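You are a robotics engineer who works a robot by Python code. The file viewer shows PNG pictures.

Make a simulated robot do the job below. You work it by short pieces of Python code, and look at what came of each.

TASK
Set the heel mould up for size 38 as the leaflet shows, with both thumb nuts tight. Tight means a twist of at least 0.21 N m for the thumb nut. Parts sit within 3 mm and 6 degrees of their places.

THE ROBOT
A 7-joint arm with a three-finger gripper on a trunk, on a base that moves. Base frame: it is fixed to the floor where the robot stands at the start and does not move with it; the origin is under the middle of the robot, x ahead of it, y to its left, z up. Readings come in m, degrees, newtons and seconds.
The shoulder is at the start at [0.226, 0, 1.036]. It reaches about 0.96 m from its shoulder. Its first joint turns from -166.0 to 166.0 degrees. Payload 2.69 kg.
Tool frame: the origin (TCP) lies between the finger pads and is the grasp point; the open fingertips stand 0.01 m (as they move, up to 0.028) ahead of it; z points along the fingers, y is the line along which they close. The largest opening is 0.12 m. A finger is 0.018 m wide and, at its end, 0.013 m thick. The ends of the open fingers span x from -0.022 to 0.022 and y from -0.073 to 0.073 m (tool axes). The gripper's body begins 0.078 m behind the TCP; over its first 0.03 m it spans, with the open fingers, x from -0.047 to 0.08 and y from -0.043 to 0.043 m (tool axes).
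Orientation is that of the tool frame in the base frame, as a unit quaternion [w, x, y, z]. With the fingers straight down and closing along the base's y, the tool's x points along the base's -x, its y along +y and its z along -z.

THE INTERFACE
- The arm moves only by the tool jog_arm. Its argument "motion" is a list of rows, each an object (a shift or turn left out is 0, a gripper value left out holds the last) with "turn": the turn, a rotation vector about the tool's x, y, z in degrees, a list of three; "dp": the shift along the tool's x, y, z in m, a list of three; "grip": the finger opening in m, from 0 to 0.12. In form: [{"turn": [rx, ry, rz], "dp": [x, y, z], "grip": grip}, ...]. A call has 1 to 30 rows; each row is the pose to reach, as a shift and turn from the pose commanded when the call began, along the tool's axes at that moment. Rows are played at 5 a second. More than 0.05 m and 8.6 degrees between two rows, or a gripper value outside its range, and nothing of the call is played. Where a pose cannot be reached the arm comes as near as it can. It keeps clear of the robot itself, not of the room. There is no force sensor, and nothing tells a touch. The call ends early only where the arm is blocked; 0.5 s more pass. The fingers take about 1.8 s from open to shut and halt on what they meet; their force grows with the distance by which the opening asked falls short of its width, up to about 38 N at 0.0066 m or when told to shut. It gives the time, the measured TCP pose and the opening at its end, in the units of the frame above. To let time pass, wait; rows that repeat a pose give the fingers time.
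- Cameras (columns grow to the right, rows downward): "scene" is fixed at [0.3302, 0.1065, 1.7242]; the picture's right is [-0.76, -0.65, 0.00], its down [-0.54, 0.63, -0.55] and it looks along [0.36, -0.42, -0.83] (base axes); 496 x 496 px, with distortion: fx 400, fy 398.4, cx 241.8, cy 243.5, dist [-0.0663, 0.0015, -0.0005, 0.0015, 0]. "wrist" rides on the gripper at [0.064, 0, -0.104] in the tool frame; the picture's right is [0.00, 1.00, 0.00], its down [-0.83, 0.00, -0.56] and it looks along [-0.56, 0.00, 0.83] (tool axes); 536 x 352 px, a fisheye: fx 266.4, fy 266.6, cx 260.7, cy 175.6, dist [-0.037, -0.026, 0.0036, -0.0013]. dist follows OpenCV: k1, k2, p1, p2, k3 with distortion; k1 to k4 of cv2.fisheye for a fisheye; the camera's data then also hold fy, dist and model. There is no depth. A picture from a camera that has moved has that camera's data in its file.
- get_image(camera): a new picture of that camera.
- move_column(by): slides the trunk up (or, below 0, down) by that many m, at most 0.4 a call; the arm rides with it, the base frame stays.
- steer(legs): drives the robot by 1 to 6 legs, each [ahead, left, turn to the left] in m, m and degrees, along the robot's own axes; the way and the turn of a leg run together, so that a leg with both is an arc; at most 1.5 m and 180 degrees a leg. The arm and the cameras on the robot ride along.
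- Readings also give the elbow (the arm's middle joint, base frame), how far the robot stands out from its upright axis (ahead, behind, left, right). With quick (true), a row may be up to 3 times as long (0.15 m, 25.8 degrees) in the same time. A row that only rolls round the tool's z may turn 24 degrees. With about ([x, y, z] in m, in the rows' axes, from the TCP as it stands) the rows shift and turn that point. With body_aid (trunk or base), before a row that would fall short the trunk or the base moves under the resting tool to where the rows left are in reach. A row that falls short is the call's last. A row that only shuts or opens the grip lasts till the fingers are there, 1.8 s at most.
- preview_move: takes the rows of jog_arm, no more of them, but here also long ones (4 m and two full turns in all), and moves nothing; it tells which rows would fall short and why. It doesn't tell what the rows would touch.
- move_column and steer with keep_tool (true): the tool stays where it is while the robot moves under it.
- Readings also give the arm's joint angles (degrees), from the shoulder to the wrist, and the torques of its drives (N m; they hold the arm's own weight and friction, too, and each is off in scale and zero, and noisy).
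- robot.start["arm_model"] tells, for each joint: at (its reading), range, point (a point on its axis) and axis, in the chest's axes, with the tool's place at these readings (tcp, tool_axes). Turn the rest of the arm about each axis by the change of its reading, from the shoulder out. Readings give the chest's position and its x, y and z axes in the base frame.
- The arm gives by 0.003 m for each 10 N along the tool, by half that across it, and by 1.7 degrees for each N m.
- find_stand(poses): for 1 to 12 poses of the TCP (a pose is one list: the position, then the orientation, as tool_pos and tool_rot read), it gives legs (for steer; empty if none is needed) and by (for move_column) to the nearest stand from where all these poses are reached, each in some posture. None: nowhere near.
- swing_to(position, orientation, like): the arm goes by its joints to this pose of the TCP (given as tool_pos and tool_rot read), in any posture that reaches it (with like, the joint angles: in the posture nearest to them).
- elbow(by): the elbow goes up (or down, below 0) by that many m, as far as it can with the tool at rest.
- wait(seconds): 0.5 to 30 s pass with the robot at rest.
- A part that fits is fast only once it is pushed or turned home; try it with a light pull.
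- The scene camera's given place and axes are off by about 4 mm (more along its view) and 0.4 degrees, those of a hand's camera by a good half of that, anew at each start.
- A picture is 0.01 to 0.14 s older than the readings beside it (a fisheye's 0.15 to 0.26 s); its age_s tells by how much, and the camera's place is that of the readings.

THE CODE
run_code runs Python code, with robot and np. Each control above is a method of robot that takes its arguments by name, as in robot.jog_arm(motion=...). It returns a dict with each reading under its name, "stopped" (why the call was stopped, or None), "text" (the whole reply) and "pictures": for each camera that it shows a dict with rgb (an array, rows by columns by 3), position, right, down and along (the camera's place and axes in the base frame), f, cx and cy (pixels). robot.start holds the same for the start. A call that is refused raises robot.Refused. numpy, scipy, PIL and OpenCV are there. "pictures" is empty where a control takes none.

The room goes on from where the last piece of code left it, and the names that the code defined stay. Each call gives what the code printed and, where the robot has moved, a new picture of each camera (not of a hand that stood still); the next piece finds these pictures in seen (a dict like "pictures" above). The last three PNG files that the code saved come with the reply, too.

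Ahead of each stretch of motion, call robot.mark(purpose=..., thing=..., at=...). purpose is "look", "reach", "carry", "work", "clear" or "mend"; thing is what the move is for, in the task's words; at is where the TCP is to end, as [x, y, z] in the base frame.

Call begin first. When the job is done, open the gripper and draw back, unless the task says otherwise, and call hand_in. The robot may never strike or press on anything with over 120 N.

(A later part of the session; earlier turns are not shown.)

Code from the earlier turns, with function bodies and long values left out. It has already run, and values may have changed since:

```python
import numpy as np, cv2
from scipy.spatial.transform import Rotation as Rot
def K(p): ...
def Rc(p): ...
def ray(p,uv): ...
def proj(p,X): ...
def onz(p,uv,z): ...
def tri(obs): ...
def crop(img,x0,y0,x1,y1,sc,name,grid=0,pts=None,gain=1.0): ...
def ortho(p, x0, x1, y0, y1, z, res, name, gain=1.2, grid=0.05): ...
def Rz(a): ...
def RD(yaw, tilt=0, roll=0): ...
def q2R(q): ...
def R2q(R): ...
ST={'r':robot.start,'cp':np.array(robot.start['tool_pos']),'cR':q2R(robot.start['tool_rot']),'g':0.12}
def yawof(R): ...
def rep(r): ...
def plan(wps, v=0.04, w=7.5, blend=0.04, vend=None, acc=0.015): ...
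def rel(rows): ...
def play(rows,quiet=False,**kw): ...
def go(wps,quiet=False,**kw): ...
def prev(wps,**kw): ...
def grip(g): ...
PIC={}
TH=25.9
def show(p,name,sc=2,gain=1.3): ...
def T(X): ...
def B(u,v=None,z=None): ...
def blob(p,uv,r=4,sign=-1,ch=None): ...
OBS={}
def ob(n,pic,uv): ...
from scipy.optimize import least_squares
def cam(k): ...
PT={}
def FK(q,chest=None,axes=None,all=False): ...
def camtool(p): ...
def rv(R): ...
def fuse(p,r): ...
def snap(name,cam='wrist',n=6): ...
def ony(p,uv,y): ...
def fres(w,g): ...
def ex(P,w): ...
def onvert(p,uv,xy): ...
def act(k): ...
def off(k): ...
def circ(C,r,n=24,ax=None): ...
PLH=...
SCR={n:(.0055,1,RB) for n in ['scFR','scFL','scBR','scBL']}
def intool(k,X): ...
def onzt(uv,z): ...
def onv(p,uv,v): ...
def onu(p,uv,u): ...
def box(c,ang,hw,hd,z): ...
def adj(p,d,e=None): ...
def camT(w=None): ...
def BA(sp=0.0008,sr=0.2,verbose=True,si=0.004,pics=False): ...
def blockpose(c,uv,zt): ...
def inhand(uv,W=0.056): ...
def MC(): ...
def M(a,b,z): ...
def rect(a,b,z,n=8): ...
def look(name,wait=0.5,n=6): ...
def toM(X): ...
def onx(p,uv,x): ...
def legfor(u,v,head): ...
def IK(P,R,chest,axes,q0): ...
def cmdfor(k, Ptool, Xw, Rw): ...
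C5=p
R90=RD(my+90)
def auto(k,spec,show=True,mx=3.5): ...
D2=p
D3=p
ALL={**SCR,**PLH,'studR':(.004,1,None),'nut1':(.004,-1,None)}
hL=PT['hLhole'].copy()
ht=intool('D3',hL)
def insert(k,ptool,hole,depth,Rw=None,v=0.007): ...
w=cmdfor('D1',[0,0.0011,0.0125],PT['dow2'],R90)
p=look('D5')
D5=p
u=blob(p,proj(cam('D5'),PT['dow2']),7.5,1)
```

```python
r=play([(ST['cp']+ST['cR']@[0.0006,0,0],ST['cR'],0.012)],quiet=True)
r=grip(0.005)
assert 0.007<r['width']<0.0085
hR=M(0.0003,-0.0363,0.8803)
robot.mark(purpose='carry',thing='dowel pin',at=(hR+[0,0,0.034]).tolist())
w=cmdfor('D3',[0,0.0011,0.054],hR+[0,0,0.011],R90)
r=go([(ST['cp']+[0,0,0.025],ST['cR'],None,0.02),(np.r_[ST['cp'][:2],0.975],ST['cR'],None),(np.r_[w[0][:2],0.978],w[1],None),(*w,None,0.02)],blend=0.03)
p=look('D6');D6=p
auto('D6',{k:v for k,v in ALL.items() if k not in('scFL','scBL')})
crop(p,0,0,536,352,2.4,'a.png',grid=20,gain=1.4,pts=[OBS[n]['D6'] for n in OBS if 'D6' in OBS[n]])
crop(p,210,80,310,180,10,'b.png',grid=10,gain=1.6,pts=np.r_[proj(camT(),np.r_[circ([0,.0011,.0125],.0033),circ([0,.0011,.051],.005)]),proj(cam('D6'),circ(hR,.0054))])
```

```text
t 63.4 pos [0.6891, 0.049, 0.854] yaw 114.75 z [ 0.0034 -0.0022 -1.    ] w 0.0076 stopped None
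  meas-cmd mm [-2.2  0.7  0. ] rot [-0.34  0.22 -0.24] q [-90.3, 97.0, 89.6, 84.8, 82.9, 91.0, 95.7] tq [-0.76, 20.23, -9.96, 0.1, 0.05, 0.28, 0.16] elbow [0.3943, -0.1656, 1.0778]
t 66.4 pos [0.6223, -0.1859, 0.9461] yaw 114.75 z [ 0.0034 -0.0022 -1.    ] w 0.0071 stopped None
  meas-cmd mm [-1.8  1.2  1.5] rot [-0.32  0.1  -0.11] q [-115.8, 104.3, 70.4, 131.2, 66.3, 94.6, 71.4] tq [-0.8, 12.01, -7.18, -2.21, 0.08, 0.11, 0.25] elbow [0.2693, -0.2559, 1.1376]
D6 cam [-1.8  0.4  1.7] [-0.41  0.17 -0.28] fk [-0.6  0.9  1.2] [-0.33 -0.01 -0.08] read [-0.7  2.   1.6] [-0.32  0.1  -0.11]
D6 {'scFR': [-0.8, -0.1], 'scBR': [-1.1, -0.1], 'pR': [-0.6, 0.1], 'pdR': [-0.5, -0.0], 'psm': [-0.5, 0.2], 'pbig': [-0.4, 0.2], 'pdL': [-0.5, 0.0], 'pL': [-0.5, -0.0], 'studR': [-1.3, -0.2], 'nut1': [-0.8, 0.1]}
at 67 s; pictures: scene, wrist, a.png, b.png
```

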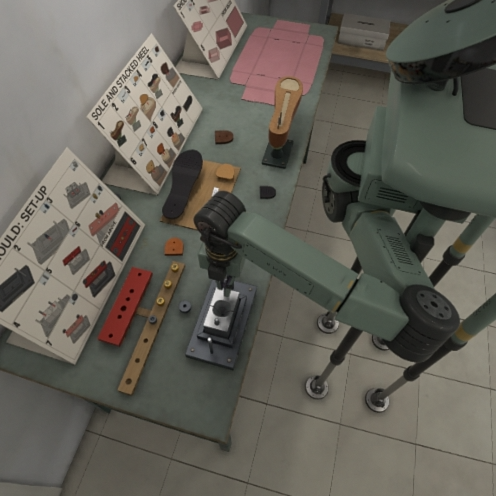

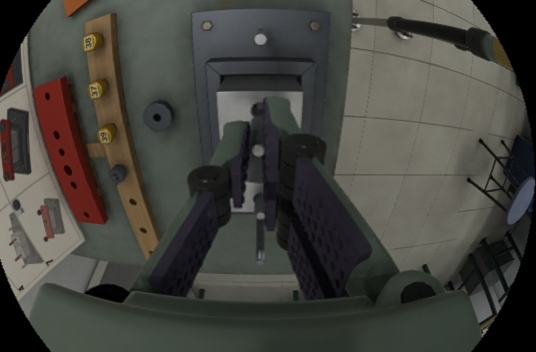

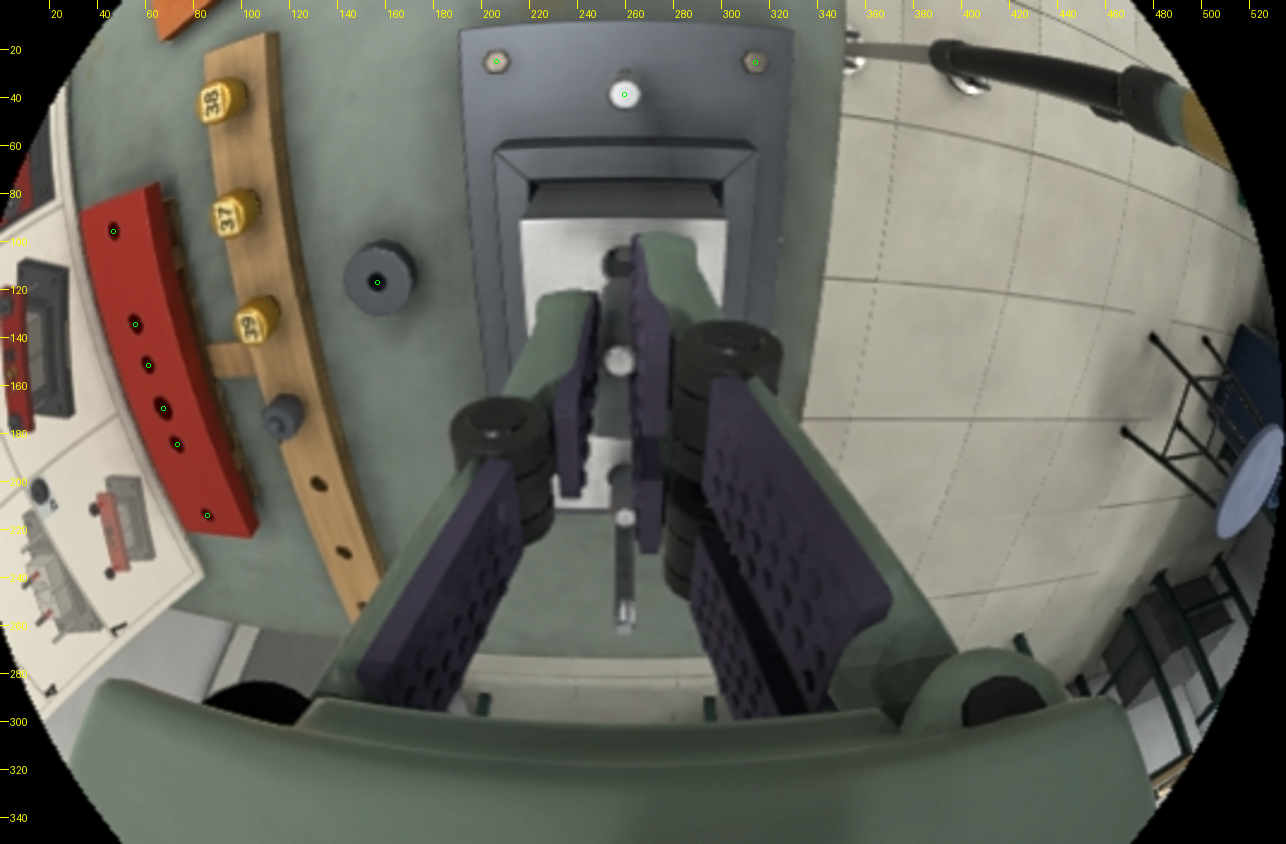

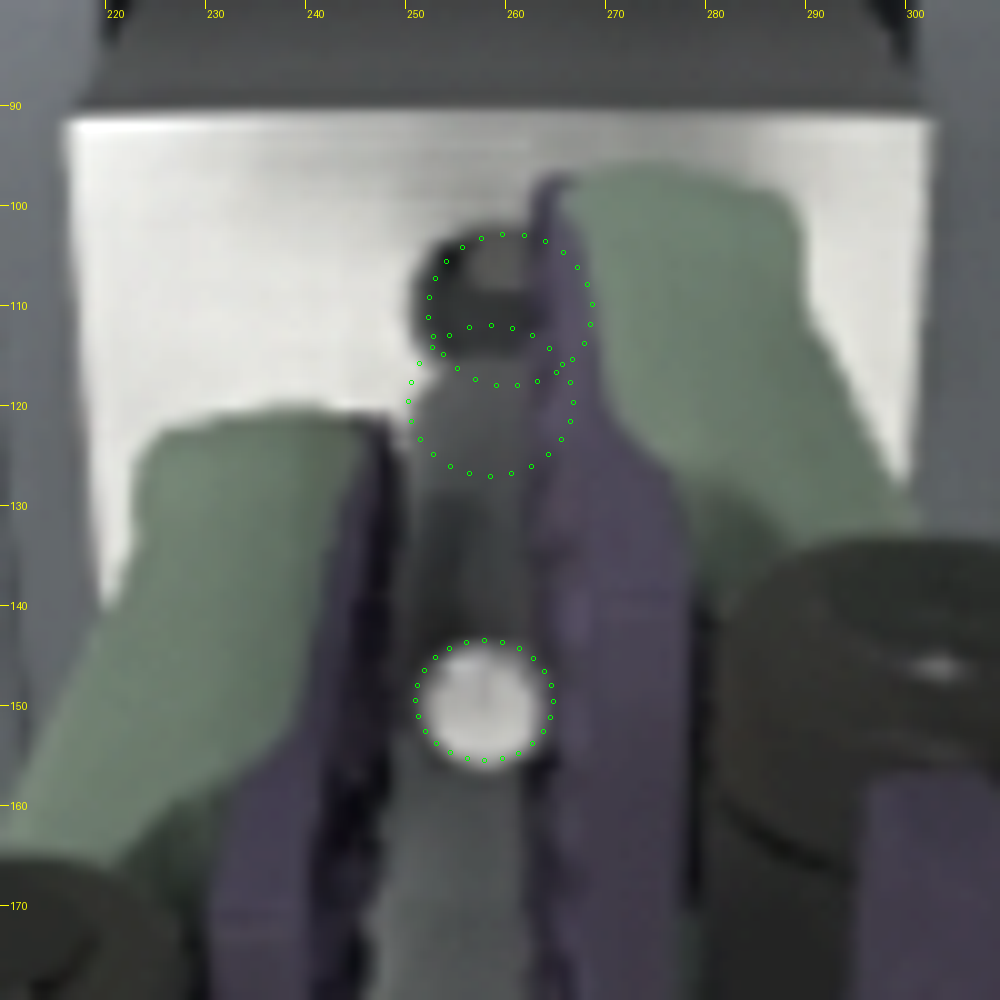

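```python
BA(sp=0.0007,sr=0.12,verbose=False,pics=['D6'])
c=cam('D6');hR=onz(c,(259.2,109.6),0.8803);print(toM(hR)*1000,toM(onz(c,[(215.8,91.2),(303,91.3)],0.8803))*1000)
print('hole',intool('D6',hR)*1000,'pin top',onz(camT(),(258,150),.0125)*1000,'bot edge',onz(camT(),(258.5,115),.050)*1000)
print('dowel L top',toM(onz(c,blob(D6,(260,215),4.5,1),0.9005))*1000)
Rw=act('D6')[1]
w1=cmdfor('D6',[-0.0014,0.0011,0.0535],hR+[0,0,0.003],Rw);w2=cmdfor('D6',[-0.0012,0.0011,0.0535],hR-[0,0,0.005],Rw);w3=cmdfor('D6',[-0.0005,0.0011,0.0535],hR-[0,0,0.0195],Rw)
r=go([(*w1,None,0.008),(*w2,None,0.005),(*w3,None,0.007)],blend=0.002)
p=look('D7');D7=p
crop(p,210,80,310,180,10,'b.png',grid=10,gain=1.6,pts=proj(camT(),np.r_[circ([0,.0011,.0125],.0033)]))
```

```text
cost 62.9 w [2.27 0.45 4.8 ] [-0.13  0.24 -0.23] [ 0.0023  0.0023  0.0001 -0.0022] s [2.54 1.1  0.68] [-0.02  0.23 -0.1 ] [-0.0002 -0.0015 -0.0006  0.0002]
sd [0.0001 0.0003 0.0007 0.0018 0.0021 0.0008 0.0016 0.0016 0.0017 0.001  0.002  0.0021 0.0036 0.0029 0.0031 0.0013 0.0033 0.0035 0.0036 0.0039] g [ 8.7766 12.9095  9.9386 28.3541 46.4101  0.3019  0.2955  1.755 ]
D6 [-0.55  0.02 -0.13] [ 0.01  0.04 -0.  ]
[  0.4752 -36.9305 880.3   ] [[ 28.4469 -50.2075 880.3   ]
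 [-27.6841 -50.2015 880.3   ]]
hole [ 1.2682  1.3732 65.6943] pin top [-0.2145  1.1268 12.5   ] bot edge [ 3.4316  1.0473 50.    ]
dowel L top [ -0.2239  36.7909 900.5   ]
t 68.3 pos [0.6247, -0.1873, 0.9137] yaw 114.81 z [ 0.0011  0.0017 -1.    ] w 0.0071 stopped None
  meas-cmd mm [0.1 1.6 0.8] rot [-0.35 -0.15 -0.18] q [-115.5, 102.4, 74.7, 133.5, 70.6, 92.2, 70.2] tq [-0.42, 12.74, -7.95, -1.4, -0.57, -0.13, 0.14] elbow [0.2667, -0.2505, 1.1235]
D7 cam [-1.8 -0.1  1.2] [-0.43 -0.14 -0.33] fk [-0.7  1.   1.1] [-0.52 -0.27 -0.1 ] read [0.7 1.4 0.7] [-0.35 -0.15 -0.11]
at 69 s; pictures: scene, wrist, b.png
```

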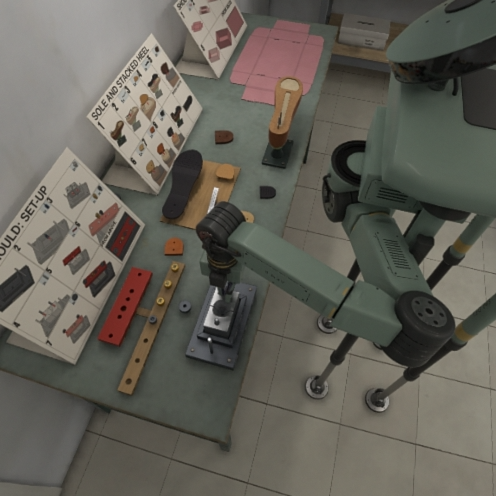

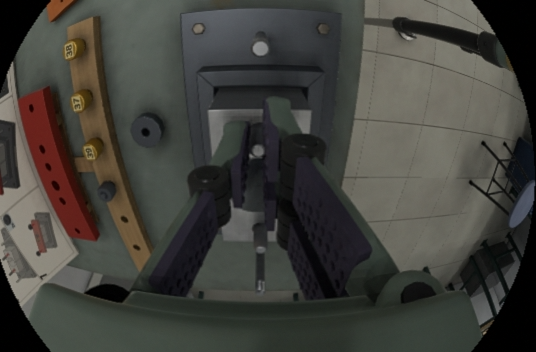

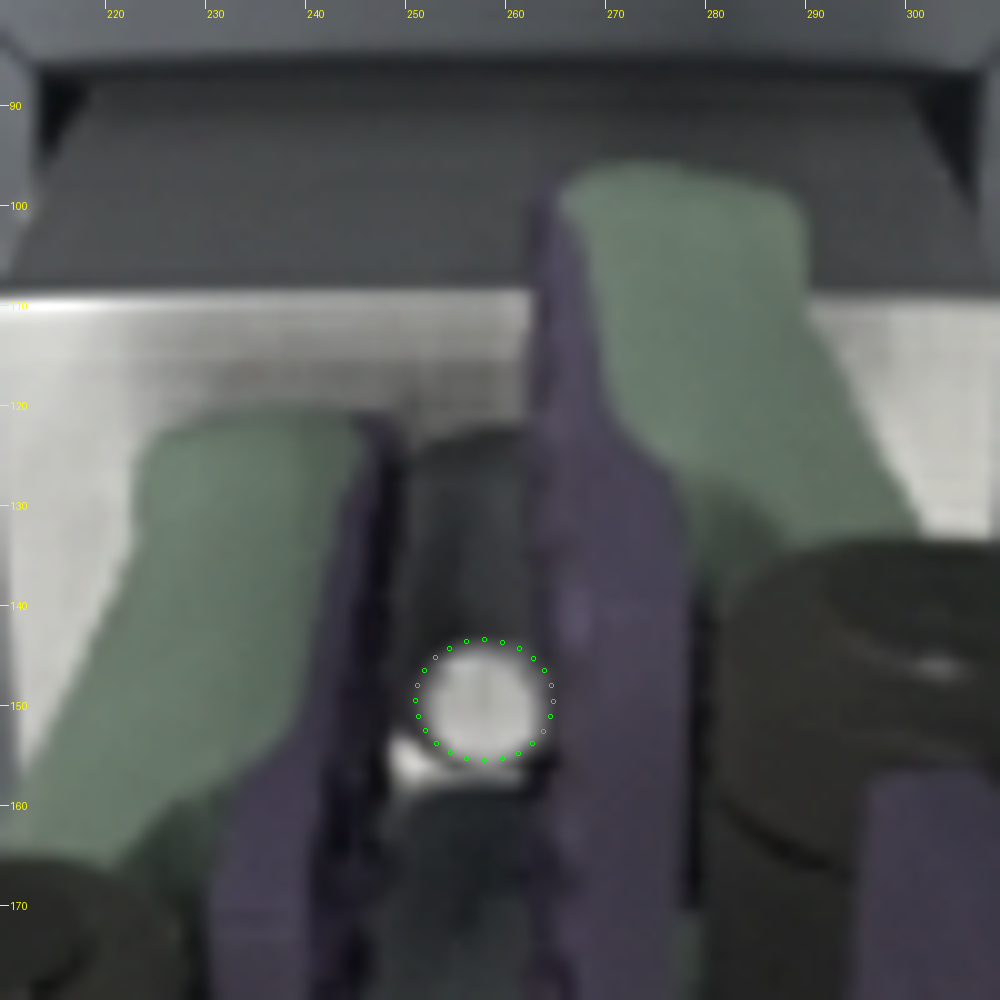

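```python
pl=np.array([PT[n] for n in ['pR','pdR','psm','pbig','pdL','pL']]);print(T(pl))
pc=pl[[0,1,4,5]].mean(0);l=pl[5]-pl[0];py=np.degrees(np.arctan2(l[1],l[0]))-90;print(T(pc),py-TH,((pl-pc)@Rz(py))*1000)
def toP(X): return (np.array(X)-pc)@Rz(py)
print(toP(onz(cam('D2'),[(100,181.5),(166,182.5)],pc[2]))*1000)
crop(D2,60,0,200,200,6,'a.png',grid=10,gain=1.6)
crop(D5,60,0,200,130,8,'b.png',grid=10,gain=1.6)
```

```text
[[ 0.716  -0.4644  0.8266]
 [ 0.717  -0.4143  0.8265]
 [ 0.7173 -0.3913  0.8266]
 [ 0.7178 -0.3652  0.8264]
 [ 0.7182 -0.3422  0.8264]
 [ 0.719  -0.2922  0.8265]]
[ 0.7176 -0.3783  0.8265] -0.9903818558746522 [[ -0.0308 -86.0832   0.1075]
 [  0.019  -36.0462   0.0047]
 [ -0.0554 -13.0045   0.0415]
 [  0.0048  13.1117  -0.1509]
 [  0.0426  36.0683  -0.1174]
 [ -0.0308  86.061    0.0051]]
[[ 28.6719 101.7196   0.    ]
 [-23.2355 101.7604   0.    ]]
at 69 s; pictures: a.png, b.png
```

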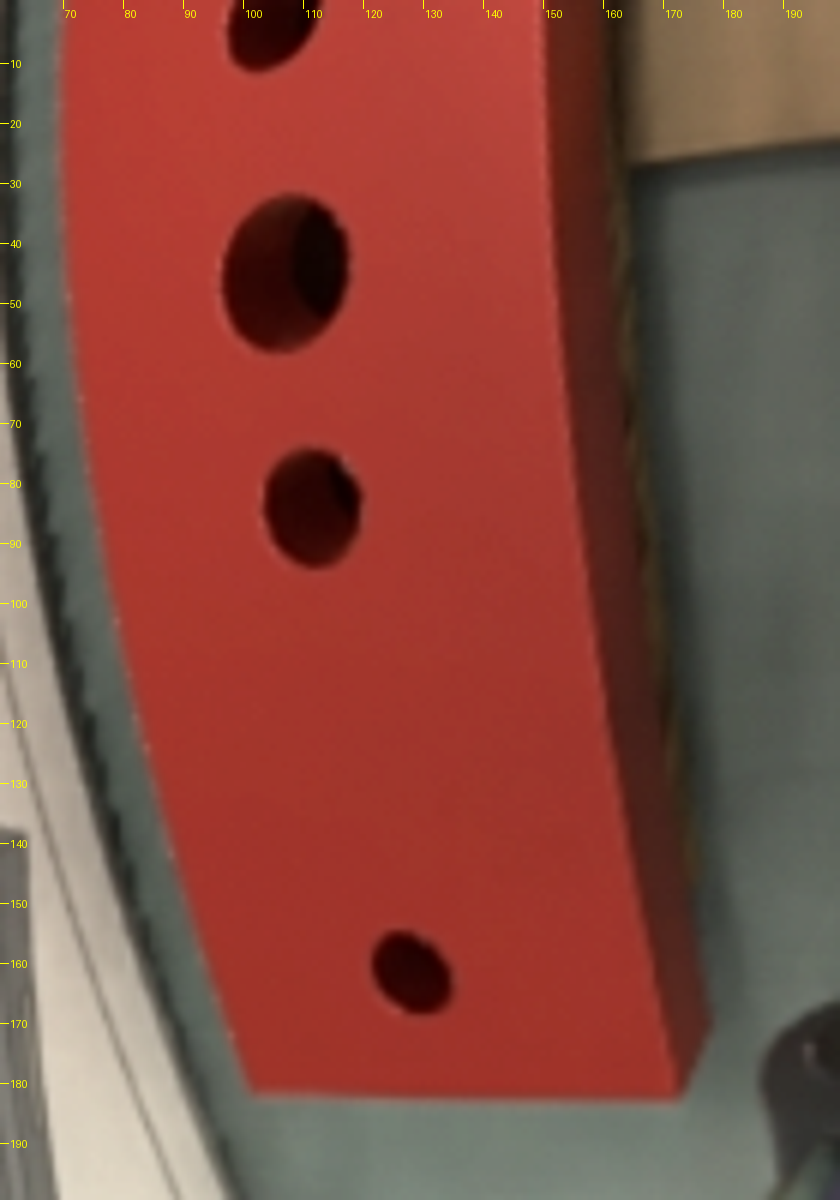

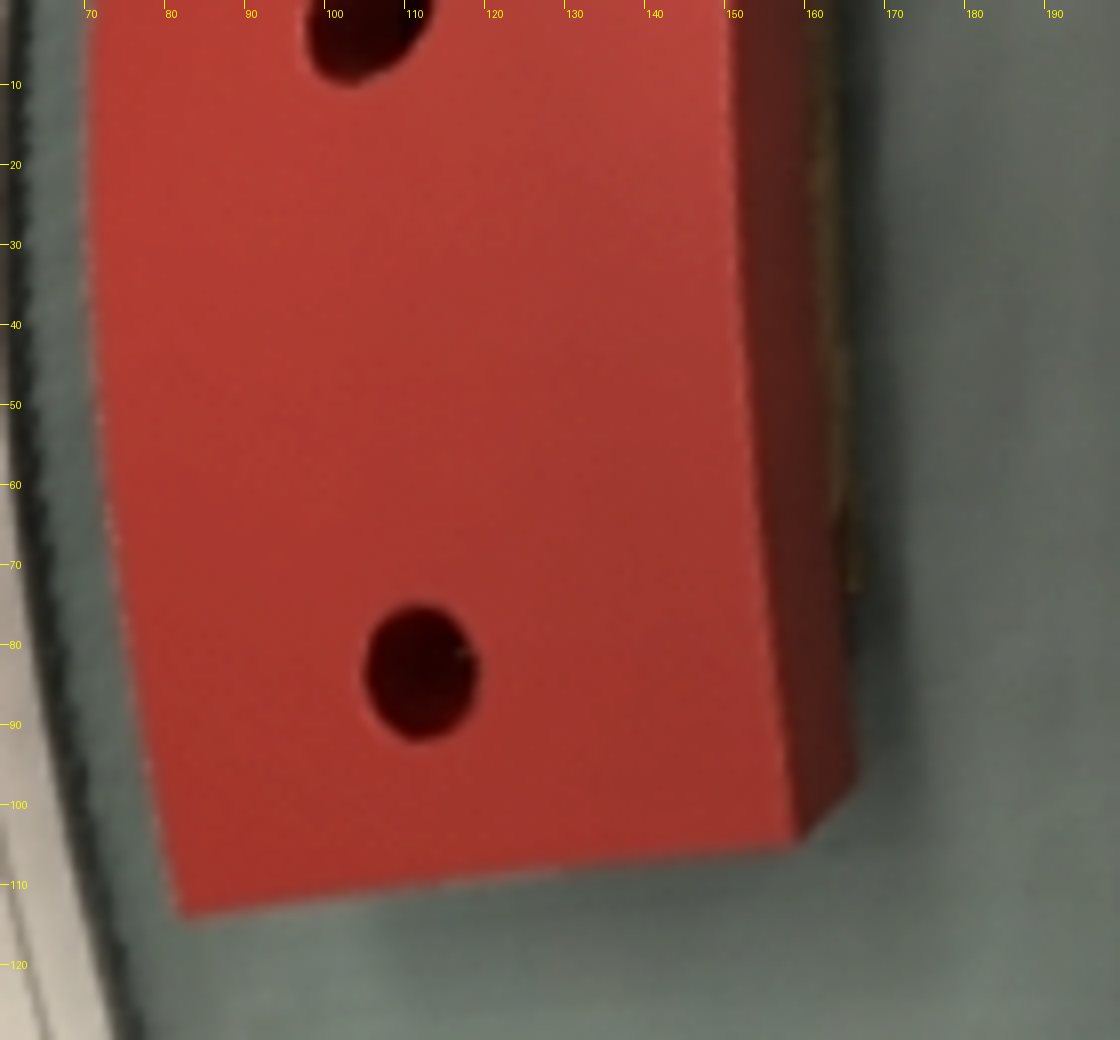

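```python
c=cam('D5');k=onz(c,[(82,114.3),(159.2,105.3)],pc[2]);print(toP(k)*1000,onvert(c,(166.8,97.7),k[1]))
c2=cam('D2');k2=onz(c2,[(101,181.5),(173,183)],pc[2]);print(toP(k2)*1000,onvert(c2,(178.2,170.5),k2[1]))
def holefit(k,uv,z,r,ch=(1,0,0),sign=-1):
    # subpixel edge along rays in the plane z, circle fit
    c=cam(k);g=PIC[k]['rgb'].astype(np.float32)@np.array(ch,np.float32);C=onz(c,uv,z)
    for it in range(3):
        E=[]
        for a in np.linspace(0,2*np.pi,36,endpoint=False):
            rr=np.linspace(r*.6,r*1.4,60);X=C+np.outer(rr,[np.cos(a),np.sin(a),0]);u=proj(c,X).astype(np.float32)
            v=cv2.remap(g,u[None,:,0],u[None,:,1],cv2.INTER_CUBIC)[0];d=np.clip(-sign*np.gradient(v),0,None);i=d.argmax();m=d*(d>0.5*d[i])*(abs(np.arange(60)-i)<14)
            E.append(C+((m*rr).sum()/max(m.sum(),1e-6))*np.array([np.cos(a),np.sin(a),0]))
        E=np.array(E);o=least_squares(lambda x:(np.hypot(*(E[:,:2]-x[:2]).T)-x[2])*1000,[C[0],C[1],r],loss='soft_l1',f_scale=.15,x_scale=1e-3);C=np.r_[o.x[:2],z]
    return C,o.x[2],np.std(o.fun)
for k_,n,r_ in [('D5','pL',.005),('D2','pL',.005),('D2','pdL',.0055),('D2','pbig',.0075),('C5','pdR',.0055),('C5','psm',.0055),('C5','pR',.005)]:
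    C,rr,e=holefit(k_,proj(cam(k_),PT[n]),pc[2],r_);print(n,toP(C)*1000,'dia',round(rr*2000,2),round(e,2))
C,rr,e=holefit('C5',proj(cam('C5'),PT['studR']),PT['studR'][2],.0035,(.3,.4,.3),1);print('stud top',rr*2000,e)
crop(C5,230,0,280,45,16,'a.png',grid=10,gain=1.3,pts=proj(cam('C5'),circ(PT['studR']-[0,0,.002],.004)))
```

```text
[[ 27.7804 101.6187   0.    ]
 [-27.5586 101.7142   0.    ]] (np.float64(0.8134415427359695), np.float64(8.787811074069281e-05))
[[ 27.7335 101.7046   0.    ]
 [-27.8884 102.0812   0.    ]] (np.float64(0.8126907667829817), np.float64(0.00022890189449177752))
pL [ 0.1434 86.0863  0.    ] dia 9.82 0.07
pL [-0.0314 86.4954  0.    ] dia 9.63 0.13
pdL [-0.0322 36.5323  0.    ] dia 11.36 0.13
pbig [-0.0428 13.5087  0.    ] dia 14.87 0.11
pdR [  0.0944 -35.9561   0.    ] dia 10.69 0.41
psm [  0.0444 -12.8019   0.    ] dia 10.19 0.35
pR [  0.2598 -86.2267   0.    ] dia 9.06 0.41
stud top 6.007566481051203 0.027394059651213373
at 69 s; pictures: a.png
```

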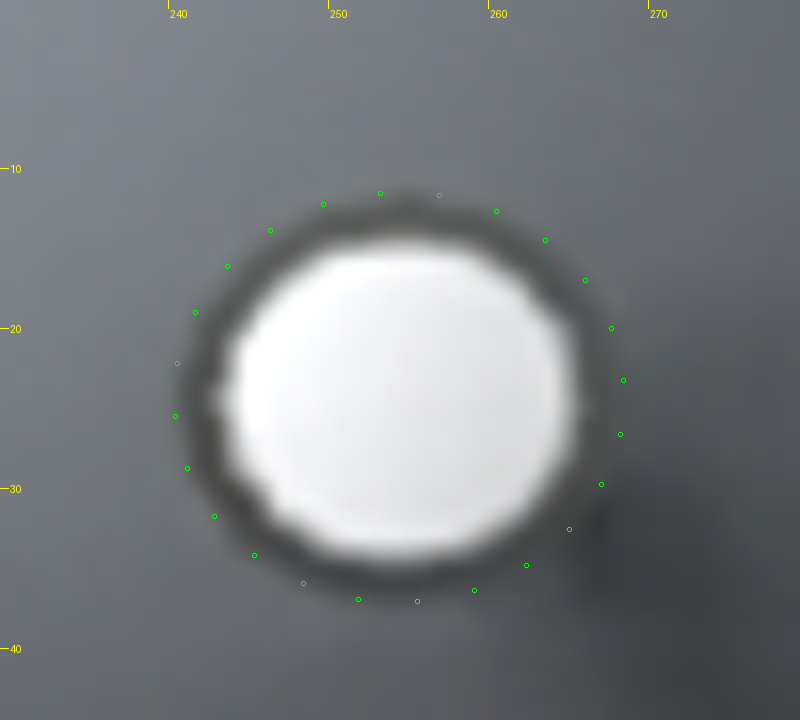

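```python
robot.mark(purpose='clear',thing='dowel pin',at=(ST['cp']+[0,0,0.045]).tolist())
play([(ST['cp'],ST['cR'],0.02)],quiet=True)
robot.mark(purpose='reach',thing='red plate',at=(pc+[0,0,0.016]).tolist())
Rp=RD(py+90)
w=cmdfor('D1',[0,0,0.016],pc+[0,0,0.03],Rp)
r=go([(np.r_[ST['cp'][:2],0.962],ST['cR'],0.03),(np.r_[w[0][:2]-B(0.02,0,0)[:2],0.93],w[1],0.072),(*w,0.074,0.025)],blend=0.03)
p=look('E1');E1=p
auto('E1',{n:PLH[n] for n in ['pR','pdR','psm','pbig','pdL','pL']})
BA(sp=0.0007,sr=0.12,verbose=False,pics=['E1'])
print(intool('E1',np.array([PT[n] for n in ['pR','pdR','pdL','pL']]))*1000)
crop(p,0,0,536,352,2.4,'a.png',grid=20,gain=1.4,pts=[OBS[n]['E1'] for n in OBS if 'E1' in OBS[n]])
```

```text
t 72.2 pos [0.8116, -0.0252, 0.873] yaw 114.65 z [ 0.0066  0.0029 -1.    ] w 0.0739 stopped None
  meas-cmd mm [-1.8  1.5  0.5] rot [-0.05  0.04 -0.15] q [-78.3, 100.5, 90.4, 89.1, 79.5, 89.5, 79.5] tq [-1.07, 19.25, -9.38, -0.57, 0.08, 0.16, 0.1] elbow [0.4702, -0.1491, 1.103]
E1 cam [-2.3  1.2  0.7] [-0.1   0.2  -0.54] fk [-1.5  1.5 -0.6] [-0.18 -0.02 -0.25] read [-0.9  2.1  0.3] [-0.05  0.04 -0.25]
E1 {'pdR': [-0.4, -0.8], 'psm': [-0.5, -0.7], 'pbig': [-0.6, -0.7], 'pdL': [-0.3, -0.4], 'pL': [-0.4, -0.3]}
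cost 63.4 w [2.28 0.45 4.87] [-0.13  0.23 -0.23] [ 0.0022  0.0023  0.0002 -0.0022] s [2.58 0.99 0.55] [-0.03  0.22 -0.1 ] [-0.0002 -0.0016 -0.0005  0.0001]
sd [0.0001 0.0003 0.0007 0.0018 0.0021 0.0008 0.0016 0.0015 0.0017 0.001  0.002  0.002  0.0035 0.0029 0.0031 0.0013 0.0033 0.0035 0.0036 0.0039] g [ 8.7718 12.9027  9.9385 28.3438 46.3904  0.2734  0.2873  1.7509]
E1 [-0.18  0.36 -0.11] [-0.    0.    0.01]
[[ 87.1615   0.9643  46.0193]
 [ 37.1181   0.989   46.0849]
 [-35.0341   1.0453  46.1477]
 [-85.0528   1.1053  46.0669]]
at 73 s; pictures: scene, wrist, a.png
```

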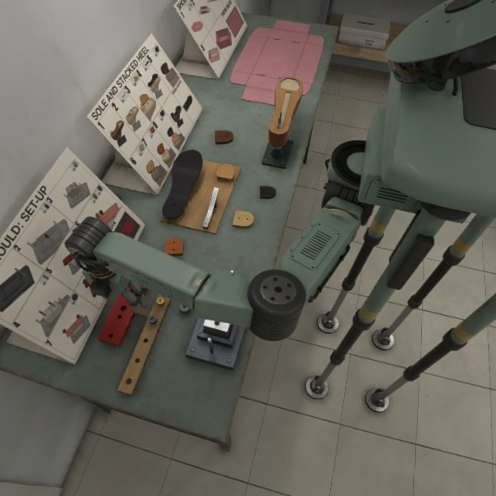

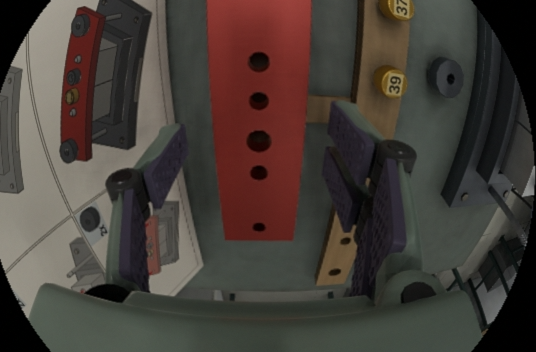

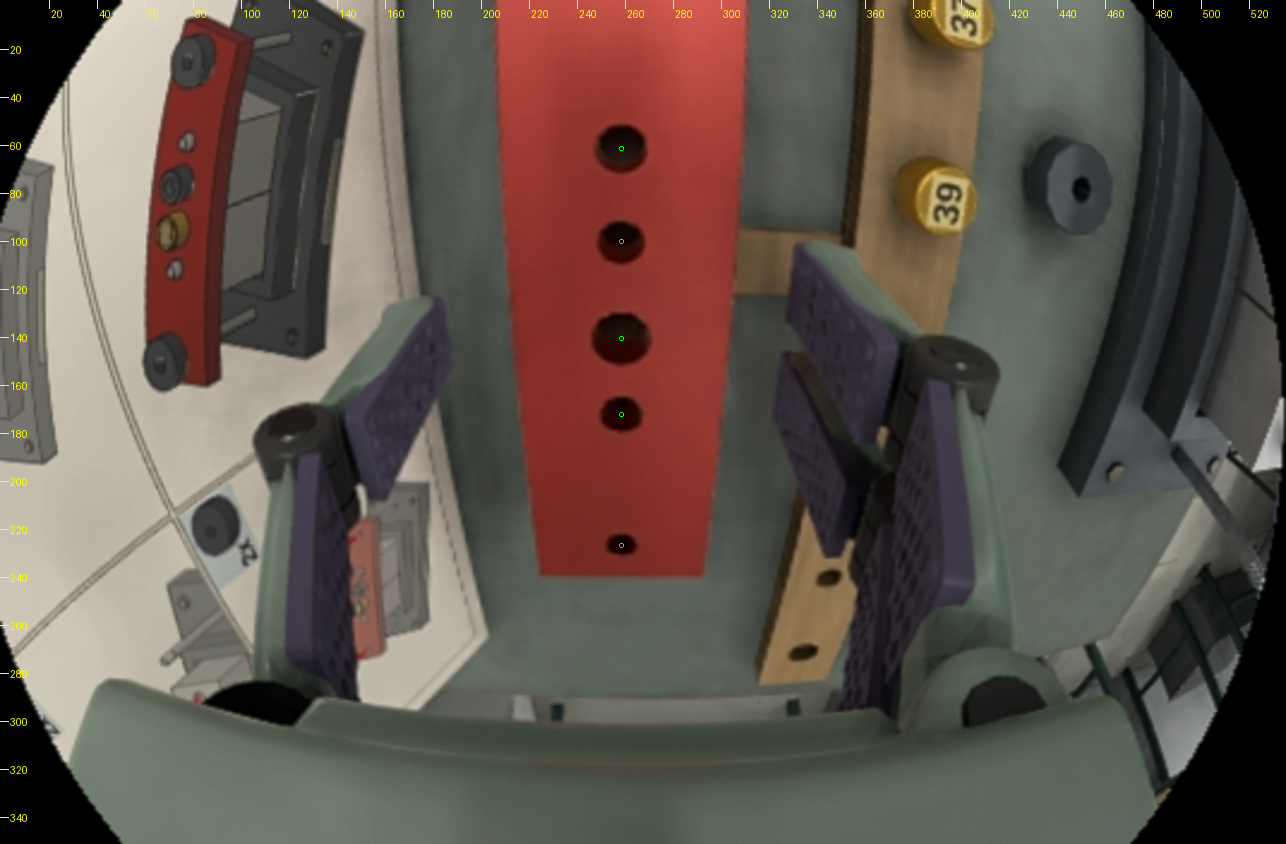

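```python
pl=np.array([PT[n] for n in ['pR','pdR','psm','pbig','pdL','pL']]);pc=pl[[0,1,4,5]].mean(0)
w=cmdfor('E1',[0,0,0.016],pc,Rp)
r=go([(*w,0.068)],v=0.018,quiet=True)
r=grip(0.045)
p=look('E2');E2=p
ct=camT()
def plate_inhand(k):
    p=PIC[k];ct=camT();offs={'pdR':0.036,'psm':0.013,'pbig':-0.013,'pdL':-0.036,'pL':-0.086};U={}
    for n,x in offs.items():
        uv=proj(ct,[x,0,0.016]);rp=np.linalg.norm(proj(ct,circ([x,0,.016],PLH[n][0]+.0005))-uv,axis=1).max()+1.5
        U[n]=blob(p,uv,rp,-1,(1,0,0))
    def mod(x): return np.array([x[:3]+Rot.from_rotvec([0,x[3],x[4]]).apply([o,0,0]) for o in offs.values()])
    o=least_squares(lambda x:(proj(ct,mod(x))-np.array(list(U.values()))).ravel(),[0,0,.016,0,0],x_scale=1e-3)
    print('plate in hand',o.x[:3]*1000,'pitch,yaw',np.degrees(o.x[3:]),o.fun.round(1));return o.x,U
x,U=plate_inhand('E2')
crop(p,130,0,400,300,4,'a.png',grid=20,gain=1.4,pts=list(U.values()))
```

```text
t 74.5 pos [0.8112, -0.027, 0.842] yaw 114.81 z [-0.0022 -0.0034 -1.    ] w 0.0561 stopped None
  meas-cmd mm [-2.   1.  -0.4] rot [-0.32  0.19 -0.24] q [-78.1, 98.5, 92.6, 89.6, 81.4, 87.6, 79.0] tq [-0.94, 19.4, -8.85, -1.17, -0.01, 0.41, 0.2] elbow [0.4721, -0.1451, 1.0879]
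E2 cam [-1.7  1.2 -0.4] [-0.33  0.26 -0.42] fk [-1.2  1.8  0.3] [-0.25  0.11 -0.31] read [-1.3  1.7 -0.4] [-0.48  0.15 -0.24]
plate in hand [ 0.0829 -0.0622 15.5699] pitch,yaw [-0.0606 -0.0835] [-0.  -0.   0.   0.  -0.1  0.1  0.2 -0.1 -0.1  0. ]
at 75 s; pictures: scene, wrist, a.png
```

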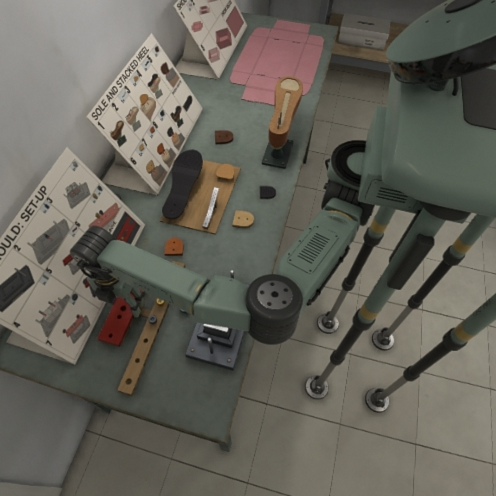

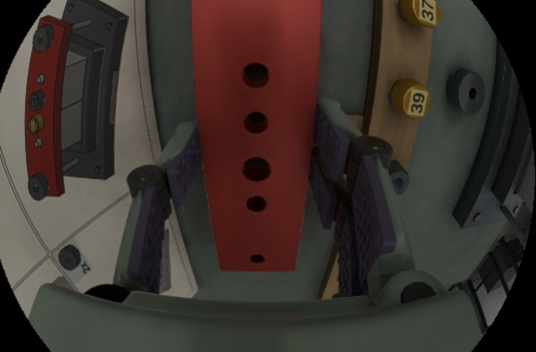

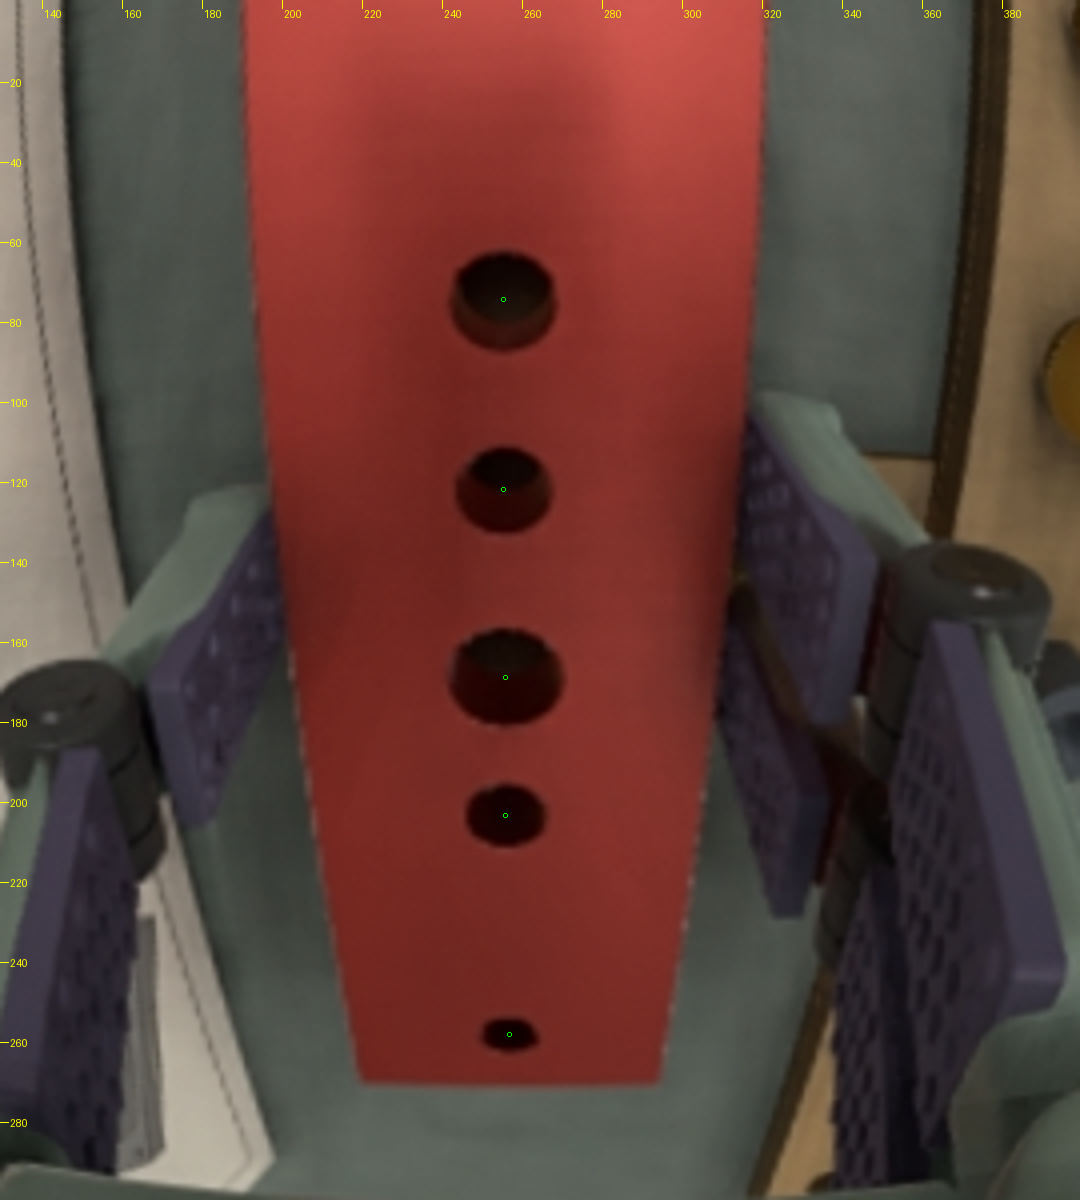

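```python
mc,my=MC()
robot.mark(purpose='carry',thing='red plate',at=M(0,0,0.91).tolist())
pb=np.array([0,0,0.0156+0.0138])
w=cmdfor('D6',pb,M(0,0,0.912),RD(my+90))
r=go([(np.r_[ST['cp'][:2],0.968],ST['cR'],None,0.03),(np.r_[w[0][:2],0.968],w[1],None),(*w,None,0.015)],blend=0.035)
p=look('E3');E3=p
for n,uv in [('rh1',(132.3,201)),('rh2',(142.8,229.8))]: PT[n]=onz(cam('D6'),uv,0.8125)
PT['rh3']=onz(cam('D5'),(259,193.5),0.8125)
RH={'rh1':(.0055,-1,(1,0,0)),'rh2':(.0055,-1,(1,0,0)),'rh3':(.007,-1,(1,0,0))}
auto('D6',{n:RH[n] for n in['rh1','rh2']});auto('D7',{n:RH[n] for n in['rh1','rh2']}|{n:ALL[n] for n in ['scFR','scBR','nut1','pR','pdR','psm','pbig','pdL','pL']});auto('D5',{n:RH[n] for n in['rh1','rh3']});auto('D3',{n:RH[n] for n in['rh1','rh3']});auto('D1',{'rh3':RH['rh3']});auto('E1',{n:RH[n] for n in['rh1','rh2']}|{'nut1':ALL['nut1'],'scBL':ALL['scBL']})
x,U=plate_inhand('E3')
crop(p,0,0,536,352,2.4,'a.png',grid=20,gain=1.4,pts=proj(cam('E3'),[PT[n] for n in ['rh1','rh2','rh3','nut1','br1','br2','br3','spr','scBL','scFL','scBR','scFR','studL','studR']]))
```

```text
t 78.0 pos [0.6047, -0.1553, 0.9414] yaw 114.75 z [ 0. -0. -1.] w 0.0561 stopped None
  meas-cmd mm [-2.8  0.4  1.4] rot [-0.39  0.06  0.03] q [-117.1, 103.3, 72.4, 127.2, 68.8, 95.5, 77.1] tq [-1.89, 13.79, -9.32, -2.49, 0.17, 0.24, 0.16] elbow [0.2641, -0.2605, 1.1297]
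E3 cam [-2.2  1.3  1.1] [-0.39  0.09 -0.18] fk [-2.3  0.8  1.1] [-0.44  0.09  0.09] read [-2.3  1.7  1.7] [-0.39  0.06  0.03]
D6 {'rh1': [0.1, 0.6], 'rh2': [0.2, 0.2]}
D7 {'rh1': [-0.1, 0.1], 'rh2': [-0.3, -0.3], 'scFR': [-1.1, -0.6], 'scBR': [-0.9, -0.4], 'nut1': [-0.6, -0.6], 'pR': [-0.1, -0.5], 'pdR': [-0.2, -0.4], 'psm': [-0.3, -0.5], 'pbig': [-0.4, -0.5], 'pdL': [-0.3, -0.5], 'pL': [-0.3, -0.5]}
D5 {'rh1': [-0.5, 1.4], 'rh3': [-0.3, 0.3]}
D3 {'rh1': [0.3, 0.8], 'rh3': [-0.0, 0.1]}
D1 {'rh3': [-0.1, -0.0]}
E1 {'rh1': [2.6, 1.2], 'rh2': [0.4, 0.2], 'nut1': [-0.0, -0.2], 'scBL': [0.3, 0.2]}
plate in hand [-0.4881 -0.1367 16.3963] pitch,yaw [-0.3272 -0.1089] [-0.  -0.1  0.   0.1  0.   0.   0.1 -0.1 -0.1  0. ]
at 79 s; pictures: scene, wrist, a.png
```

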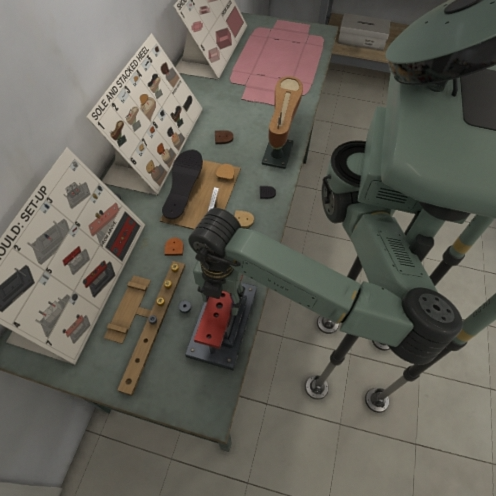

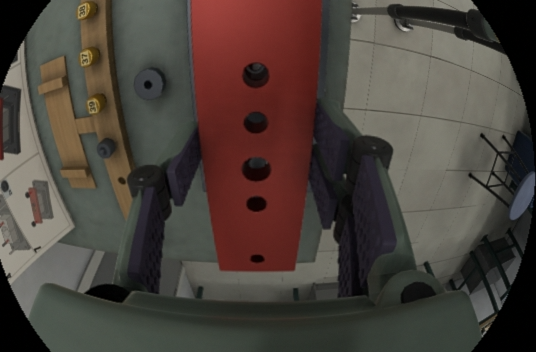

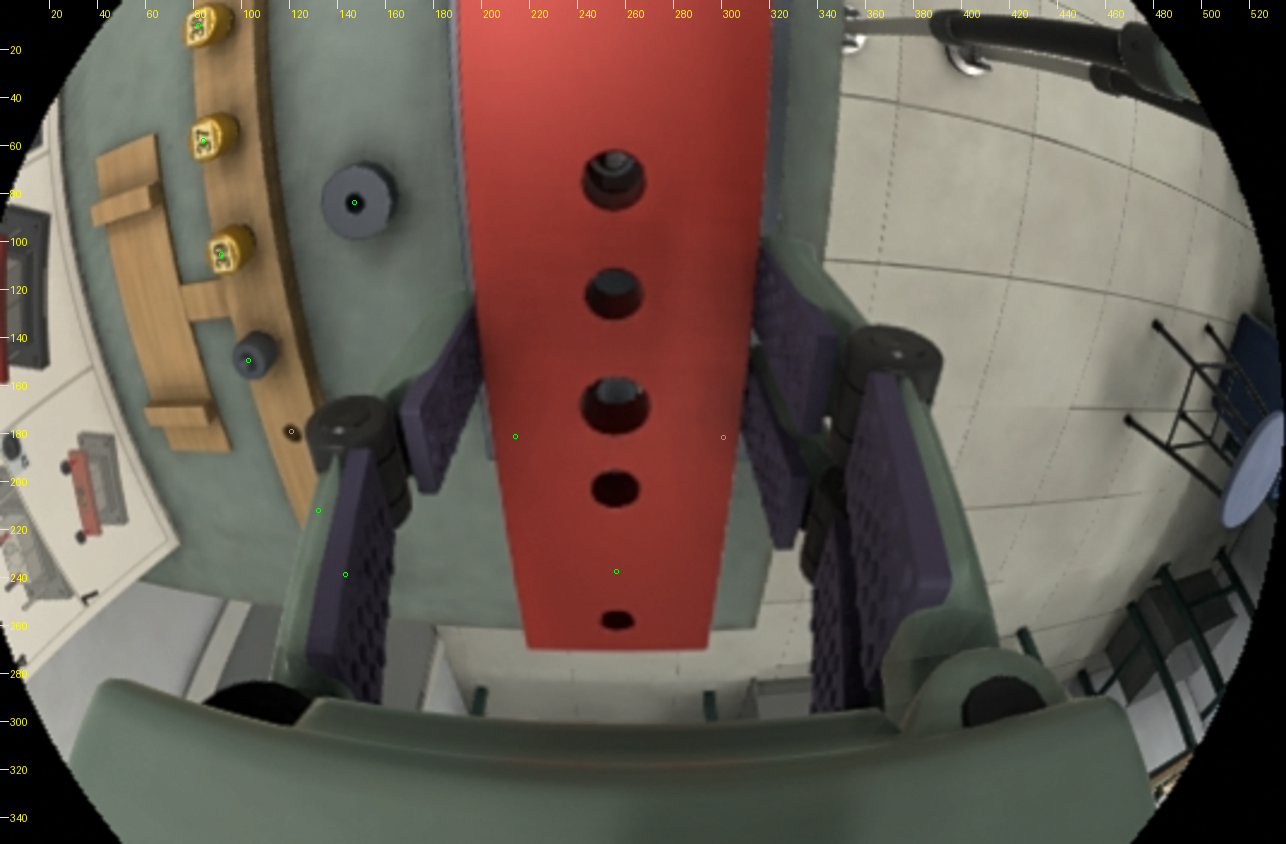

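```python
del OBS['rh1']['E1']; del OBS['rh1']['D5']
def patch(k,X,h,res,shift=(0,0)):
    c=cam(k);a=np.arange(-h,h+res/2,res);A,Bb=np.meshgrid(a+shift[0],a+shift[1]);P=np.array(X)+np.c_[A.ravel(),Bb.ravel(),0*A.ravel()]
    u=proj(c,P).astype(np.float32).reshape(len(a),len(a),2);return cv2.remap(PIC[k]['rgb'].astype(np.float32),u[...,0],u[...,1],cv2.INTER_CUBIC)
def track(n,ref,k,h=0.008,res=0.00025,s=0.003,X=None):
    X=onz(cam(ref),OBS[n][ref],PT[n][2]) if X is None else X
    a=patch(ref,X,h,res);b=patch(k,X,h+s,res);m=cv2.matchTemplate(b,a,cv2.TM_CCOEFF_NORMED);i,j=np.unravel_index(m.argmax(),m.shape)
    if not(0<i<m.shape[0]-1 and 0<j<m.shape[1]-1): print(n,'edge');return
    di=(m[i-1,j]-m[i+1,j])/(2*(m[i-1,j]-2*m[i,j]+m[i+1,j]));dj=(m[i,j-1]-m[i,j+1])/(2*(m[i,j-1]-2*m[i,j]+m[i,j+1]))
    d=np.array([(j+dj-(m.shape[1]-1)/2)*res,(i+di-(m.shape[0]-1)/2)*res,0]);uv=proj(cam(k),X+d);print(n,k,'ncc %.2f'%m.max(),(T(d)*1000).round(2)[:2],end=' | ')
    if m.max()>.75: ob(n,k,uv)
def newfeat(n,ref,uv,z):
    OBS[n]={ref:tuple(uv)};PT[n]=onz(cam(ref),uv,z)
for n,m in [('L38','br1'),('L37','br2'),('L39','br3')]:
    newfeat(n,'D6',proj(cam('D6'),np.r_[PT[m][:2],0.8297]),0.8297)
    for k in ['D7','C4','C5','E3']+(['D3'] if n!='L38' else [])+(['E1','E2'] if n=='L39' else []): track(n,'D6',k,h=0.006)
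    print()
newfeat('tc1','D3',(313.5,246.5),0.7975)
auto('E3',{'nut1':ALL['nut1'],'rh1':RH['rh1']})
BA(sp=0.0007,sr=0.12,verbose=['L38','L37','L39','rh1'],pics=['E3'])
x,U=plate_inhand('E2');x3,U3=plate_inhand('E3');print({n:(np.array(U3[n])-U[n]).round(2) for n in U})
P,R=act('E3');Rpl=Rot.from_rotvec([0,x[3],x[4]])
hol=np.array([P+R@(x[:3]+Rpl.apply([o,0,.0138])) for o in(.086,.036,-.036,-.086)]);print(toM(hol)*1000,R[:,2]@Rz(my))
crop(E3,180,0,350,215,5.5,'a.png',grid=10,gain=1.8,pts=proj(cam('E3'),np.r_[rect(.055,.1045,0.8194,n=20),circ(M(.0005,-.0369,.9005),.0033)]))
crop(D6,180,0,350,215,5.5,'b.png',grid=10,gain=1.8,pts=proj(cam('D6'),np.r_[rect(.055,.1045,0.8194,n=20)]))
```

```text
L38 D7 ncc 0.95 [ 0.34 -0.39] | L38 C4 ncc 0.97 [ 0.11 -0.02] | L38 C5 ncc 0.93 [ 0.38 -0.15] | L38 E3 ncc 0.96 [ 0.15 -0.09] | 
L37 D7 ncc 0.96 [ 0.36 -0.49] | L37 C4 ncc 0.96 [0.08 0.02] | L37 C5 ncc 0.96 [ 0.3  -0.04] | L37 E3 ncc 0.96 [0.05 0.07] | L37 D3 ncc 0.96 [-0.   -0.59] | 
L39 D7 ncc 0.93 [ 0.48 -0.6 ] | L39 C4 ncc 0.91 [0.02 0.07] | L39 C5 ncc 0.92 [0.35 0.03] | L39 E3 ncc 0.91 [0.09 0.12] | L39 D3 ncc 0.90 [-0.09 -0.52] | L39 E1 ncc 0.78 [-1.81 -0.38] | L39 E2 ncc 0.76 [-1.88 -0.67] | 
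E3 {'nut1': [0.1, 0.5], 'rh1': [2.2, 0.8]}
cost 73.6 w [2.31 0.46 4.88] [-0.12  0.22 -0.23] [ 0.0022  0.0023  0.0002 -0.002 ] s [2.44 0.96 0.59] [-0.03  0.23 -0.1 ] [-0.0002 -0.0016 -0.0005  0.0002]
sd [0.0001 0.0003 0.0007 0.0016 0.002  0.0007 0.0016 0.0015 0.0015 0.001  0.002  0.002  0.0035 0.0029 0.003  0.0013 0.0033 0.0035 0.0036 0.0039] g [ 8.77   12.8993  9.9384 28.3432 46.3903  0.2636  0.2884  1.748 ]
E3 [ 0.14 -0.28 -0.16] [ 0.05 -0.03 -0.09]
rh1 [ 0.6391 -0.3065  0.8118] {'D6': [0.2, 0.0], 'D7': [0.1, -0.1], 'D3': [0.1, -0.0], 'E3': [-1.4, 0.1]}
L38 [ 0.6336 -0.507   0.8314] {'D6': [0.1, -0.0], 'D7': [-0.1, -0.0], 'C4': [0.0, -0.0], 'C5': [-0.0, 0.0], 'E3': [0.0, 0.1]}
L37 [ 0.6352 -0.457   0.831 ] {'D6': [0.0, -0.0], 'D7': [-0.1, 0.0], 'C4': [-0.0, -0.0], 'C5': [-0.0, 0.0], 'E3': [0.1, 0.0], 'D3': [0.0, 0.0]}
L39 [ 0.6365 -0.4076  0.831 ] {'D6': [-0.0, -0.0], 'D7': [0.0, 0.0], 'C4': [-0.1, -0.1], 'C5': [0.0, 0.1], 'E3': [0.2, -0.0], 'D3': [-0.1, 0.0], 'E1': [0.0, -0.0], 'E2': [-0.0, 0.0]}
plate in hand [ 0.0793 -0.0588 15.5808] pitch,yaw [-0.0519 -0.0728] [-0.  -0.   0.   0.  -0.1  0.1  0.2 -0.1 -0.1  0. ]
plate in hand [-0.4916 -0.1335 16.4073] pitch,yaw [-0.3185 -0.0982] [-0.  -0.1  0.   0.1  0.   0.   0.1 -0.1 -0.1  0. ]
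{'pdR': array([-0.14,  0.81]), 'psm': array([-0.13,  0.29]), 'pbig': array([-0.2 ,  0.22]), 'pdL': array([0.02, 0.02]), 'pL': array([-0.06,  0.01])}
[[ -0.795  -86.1441 911.6927]
 [ -0.6548 -36.1444 911.7703]
 [ -0.453   35.8552 911.882 ]
 [ -0.3128  85.855  911.9597]] [ 0.0001  0.0006 -1.    ]
at 79 s; pictures: a.png, b.png
```

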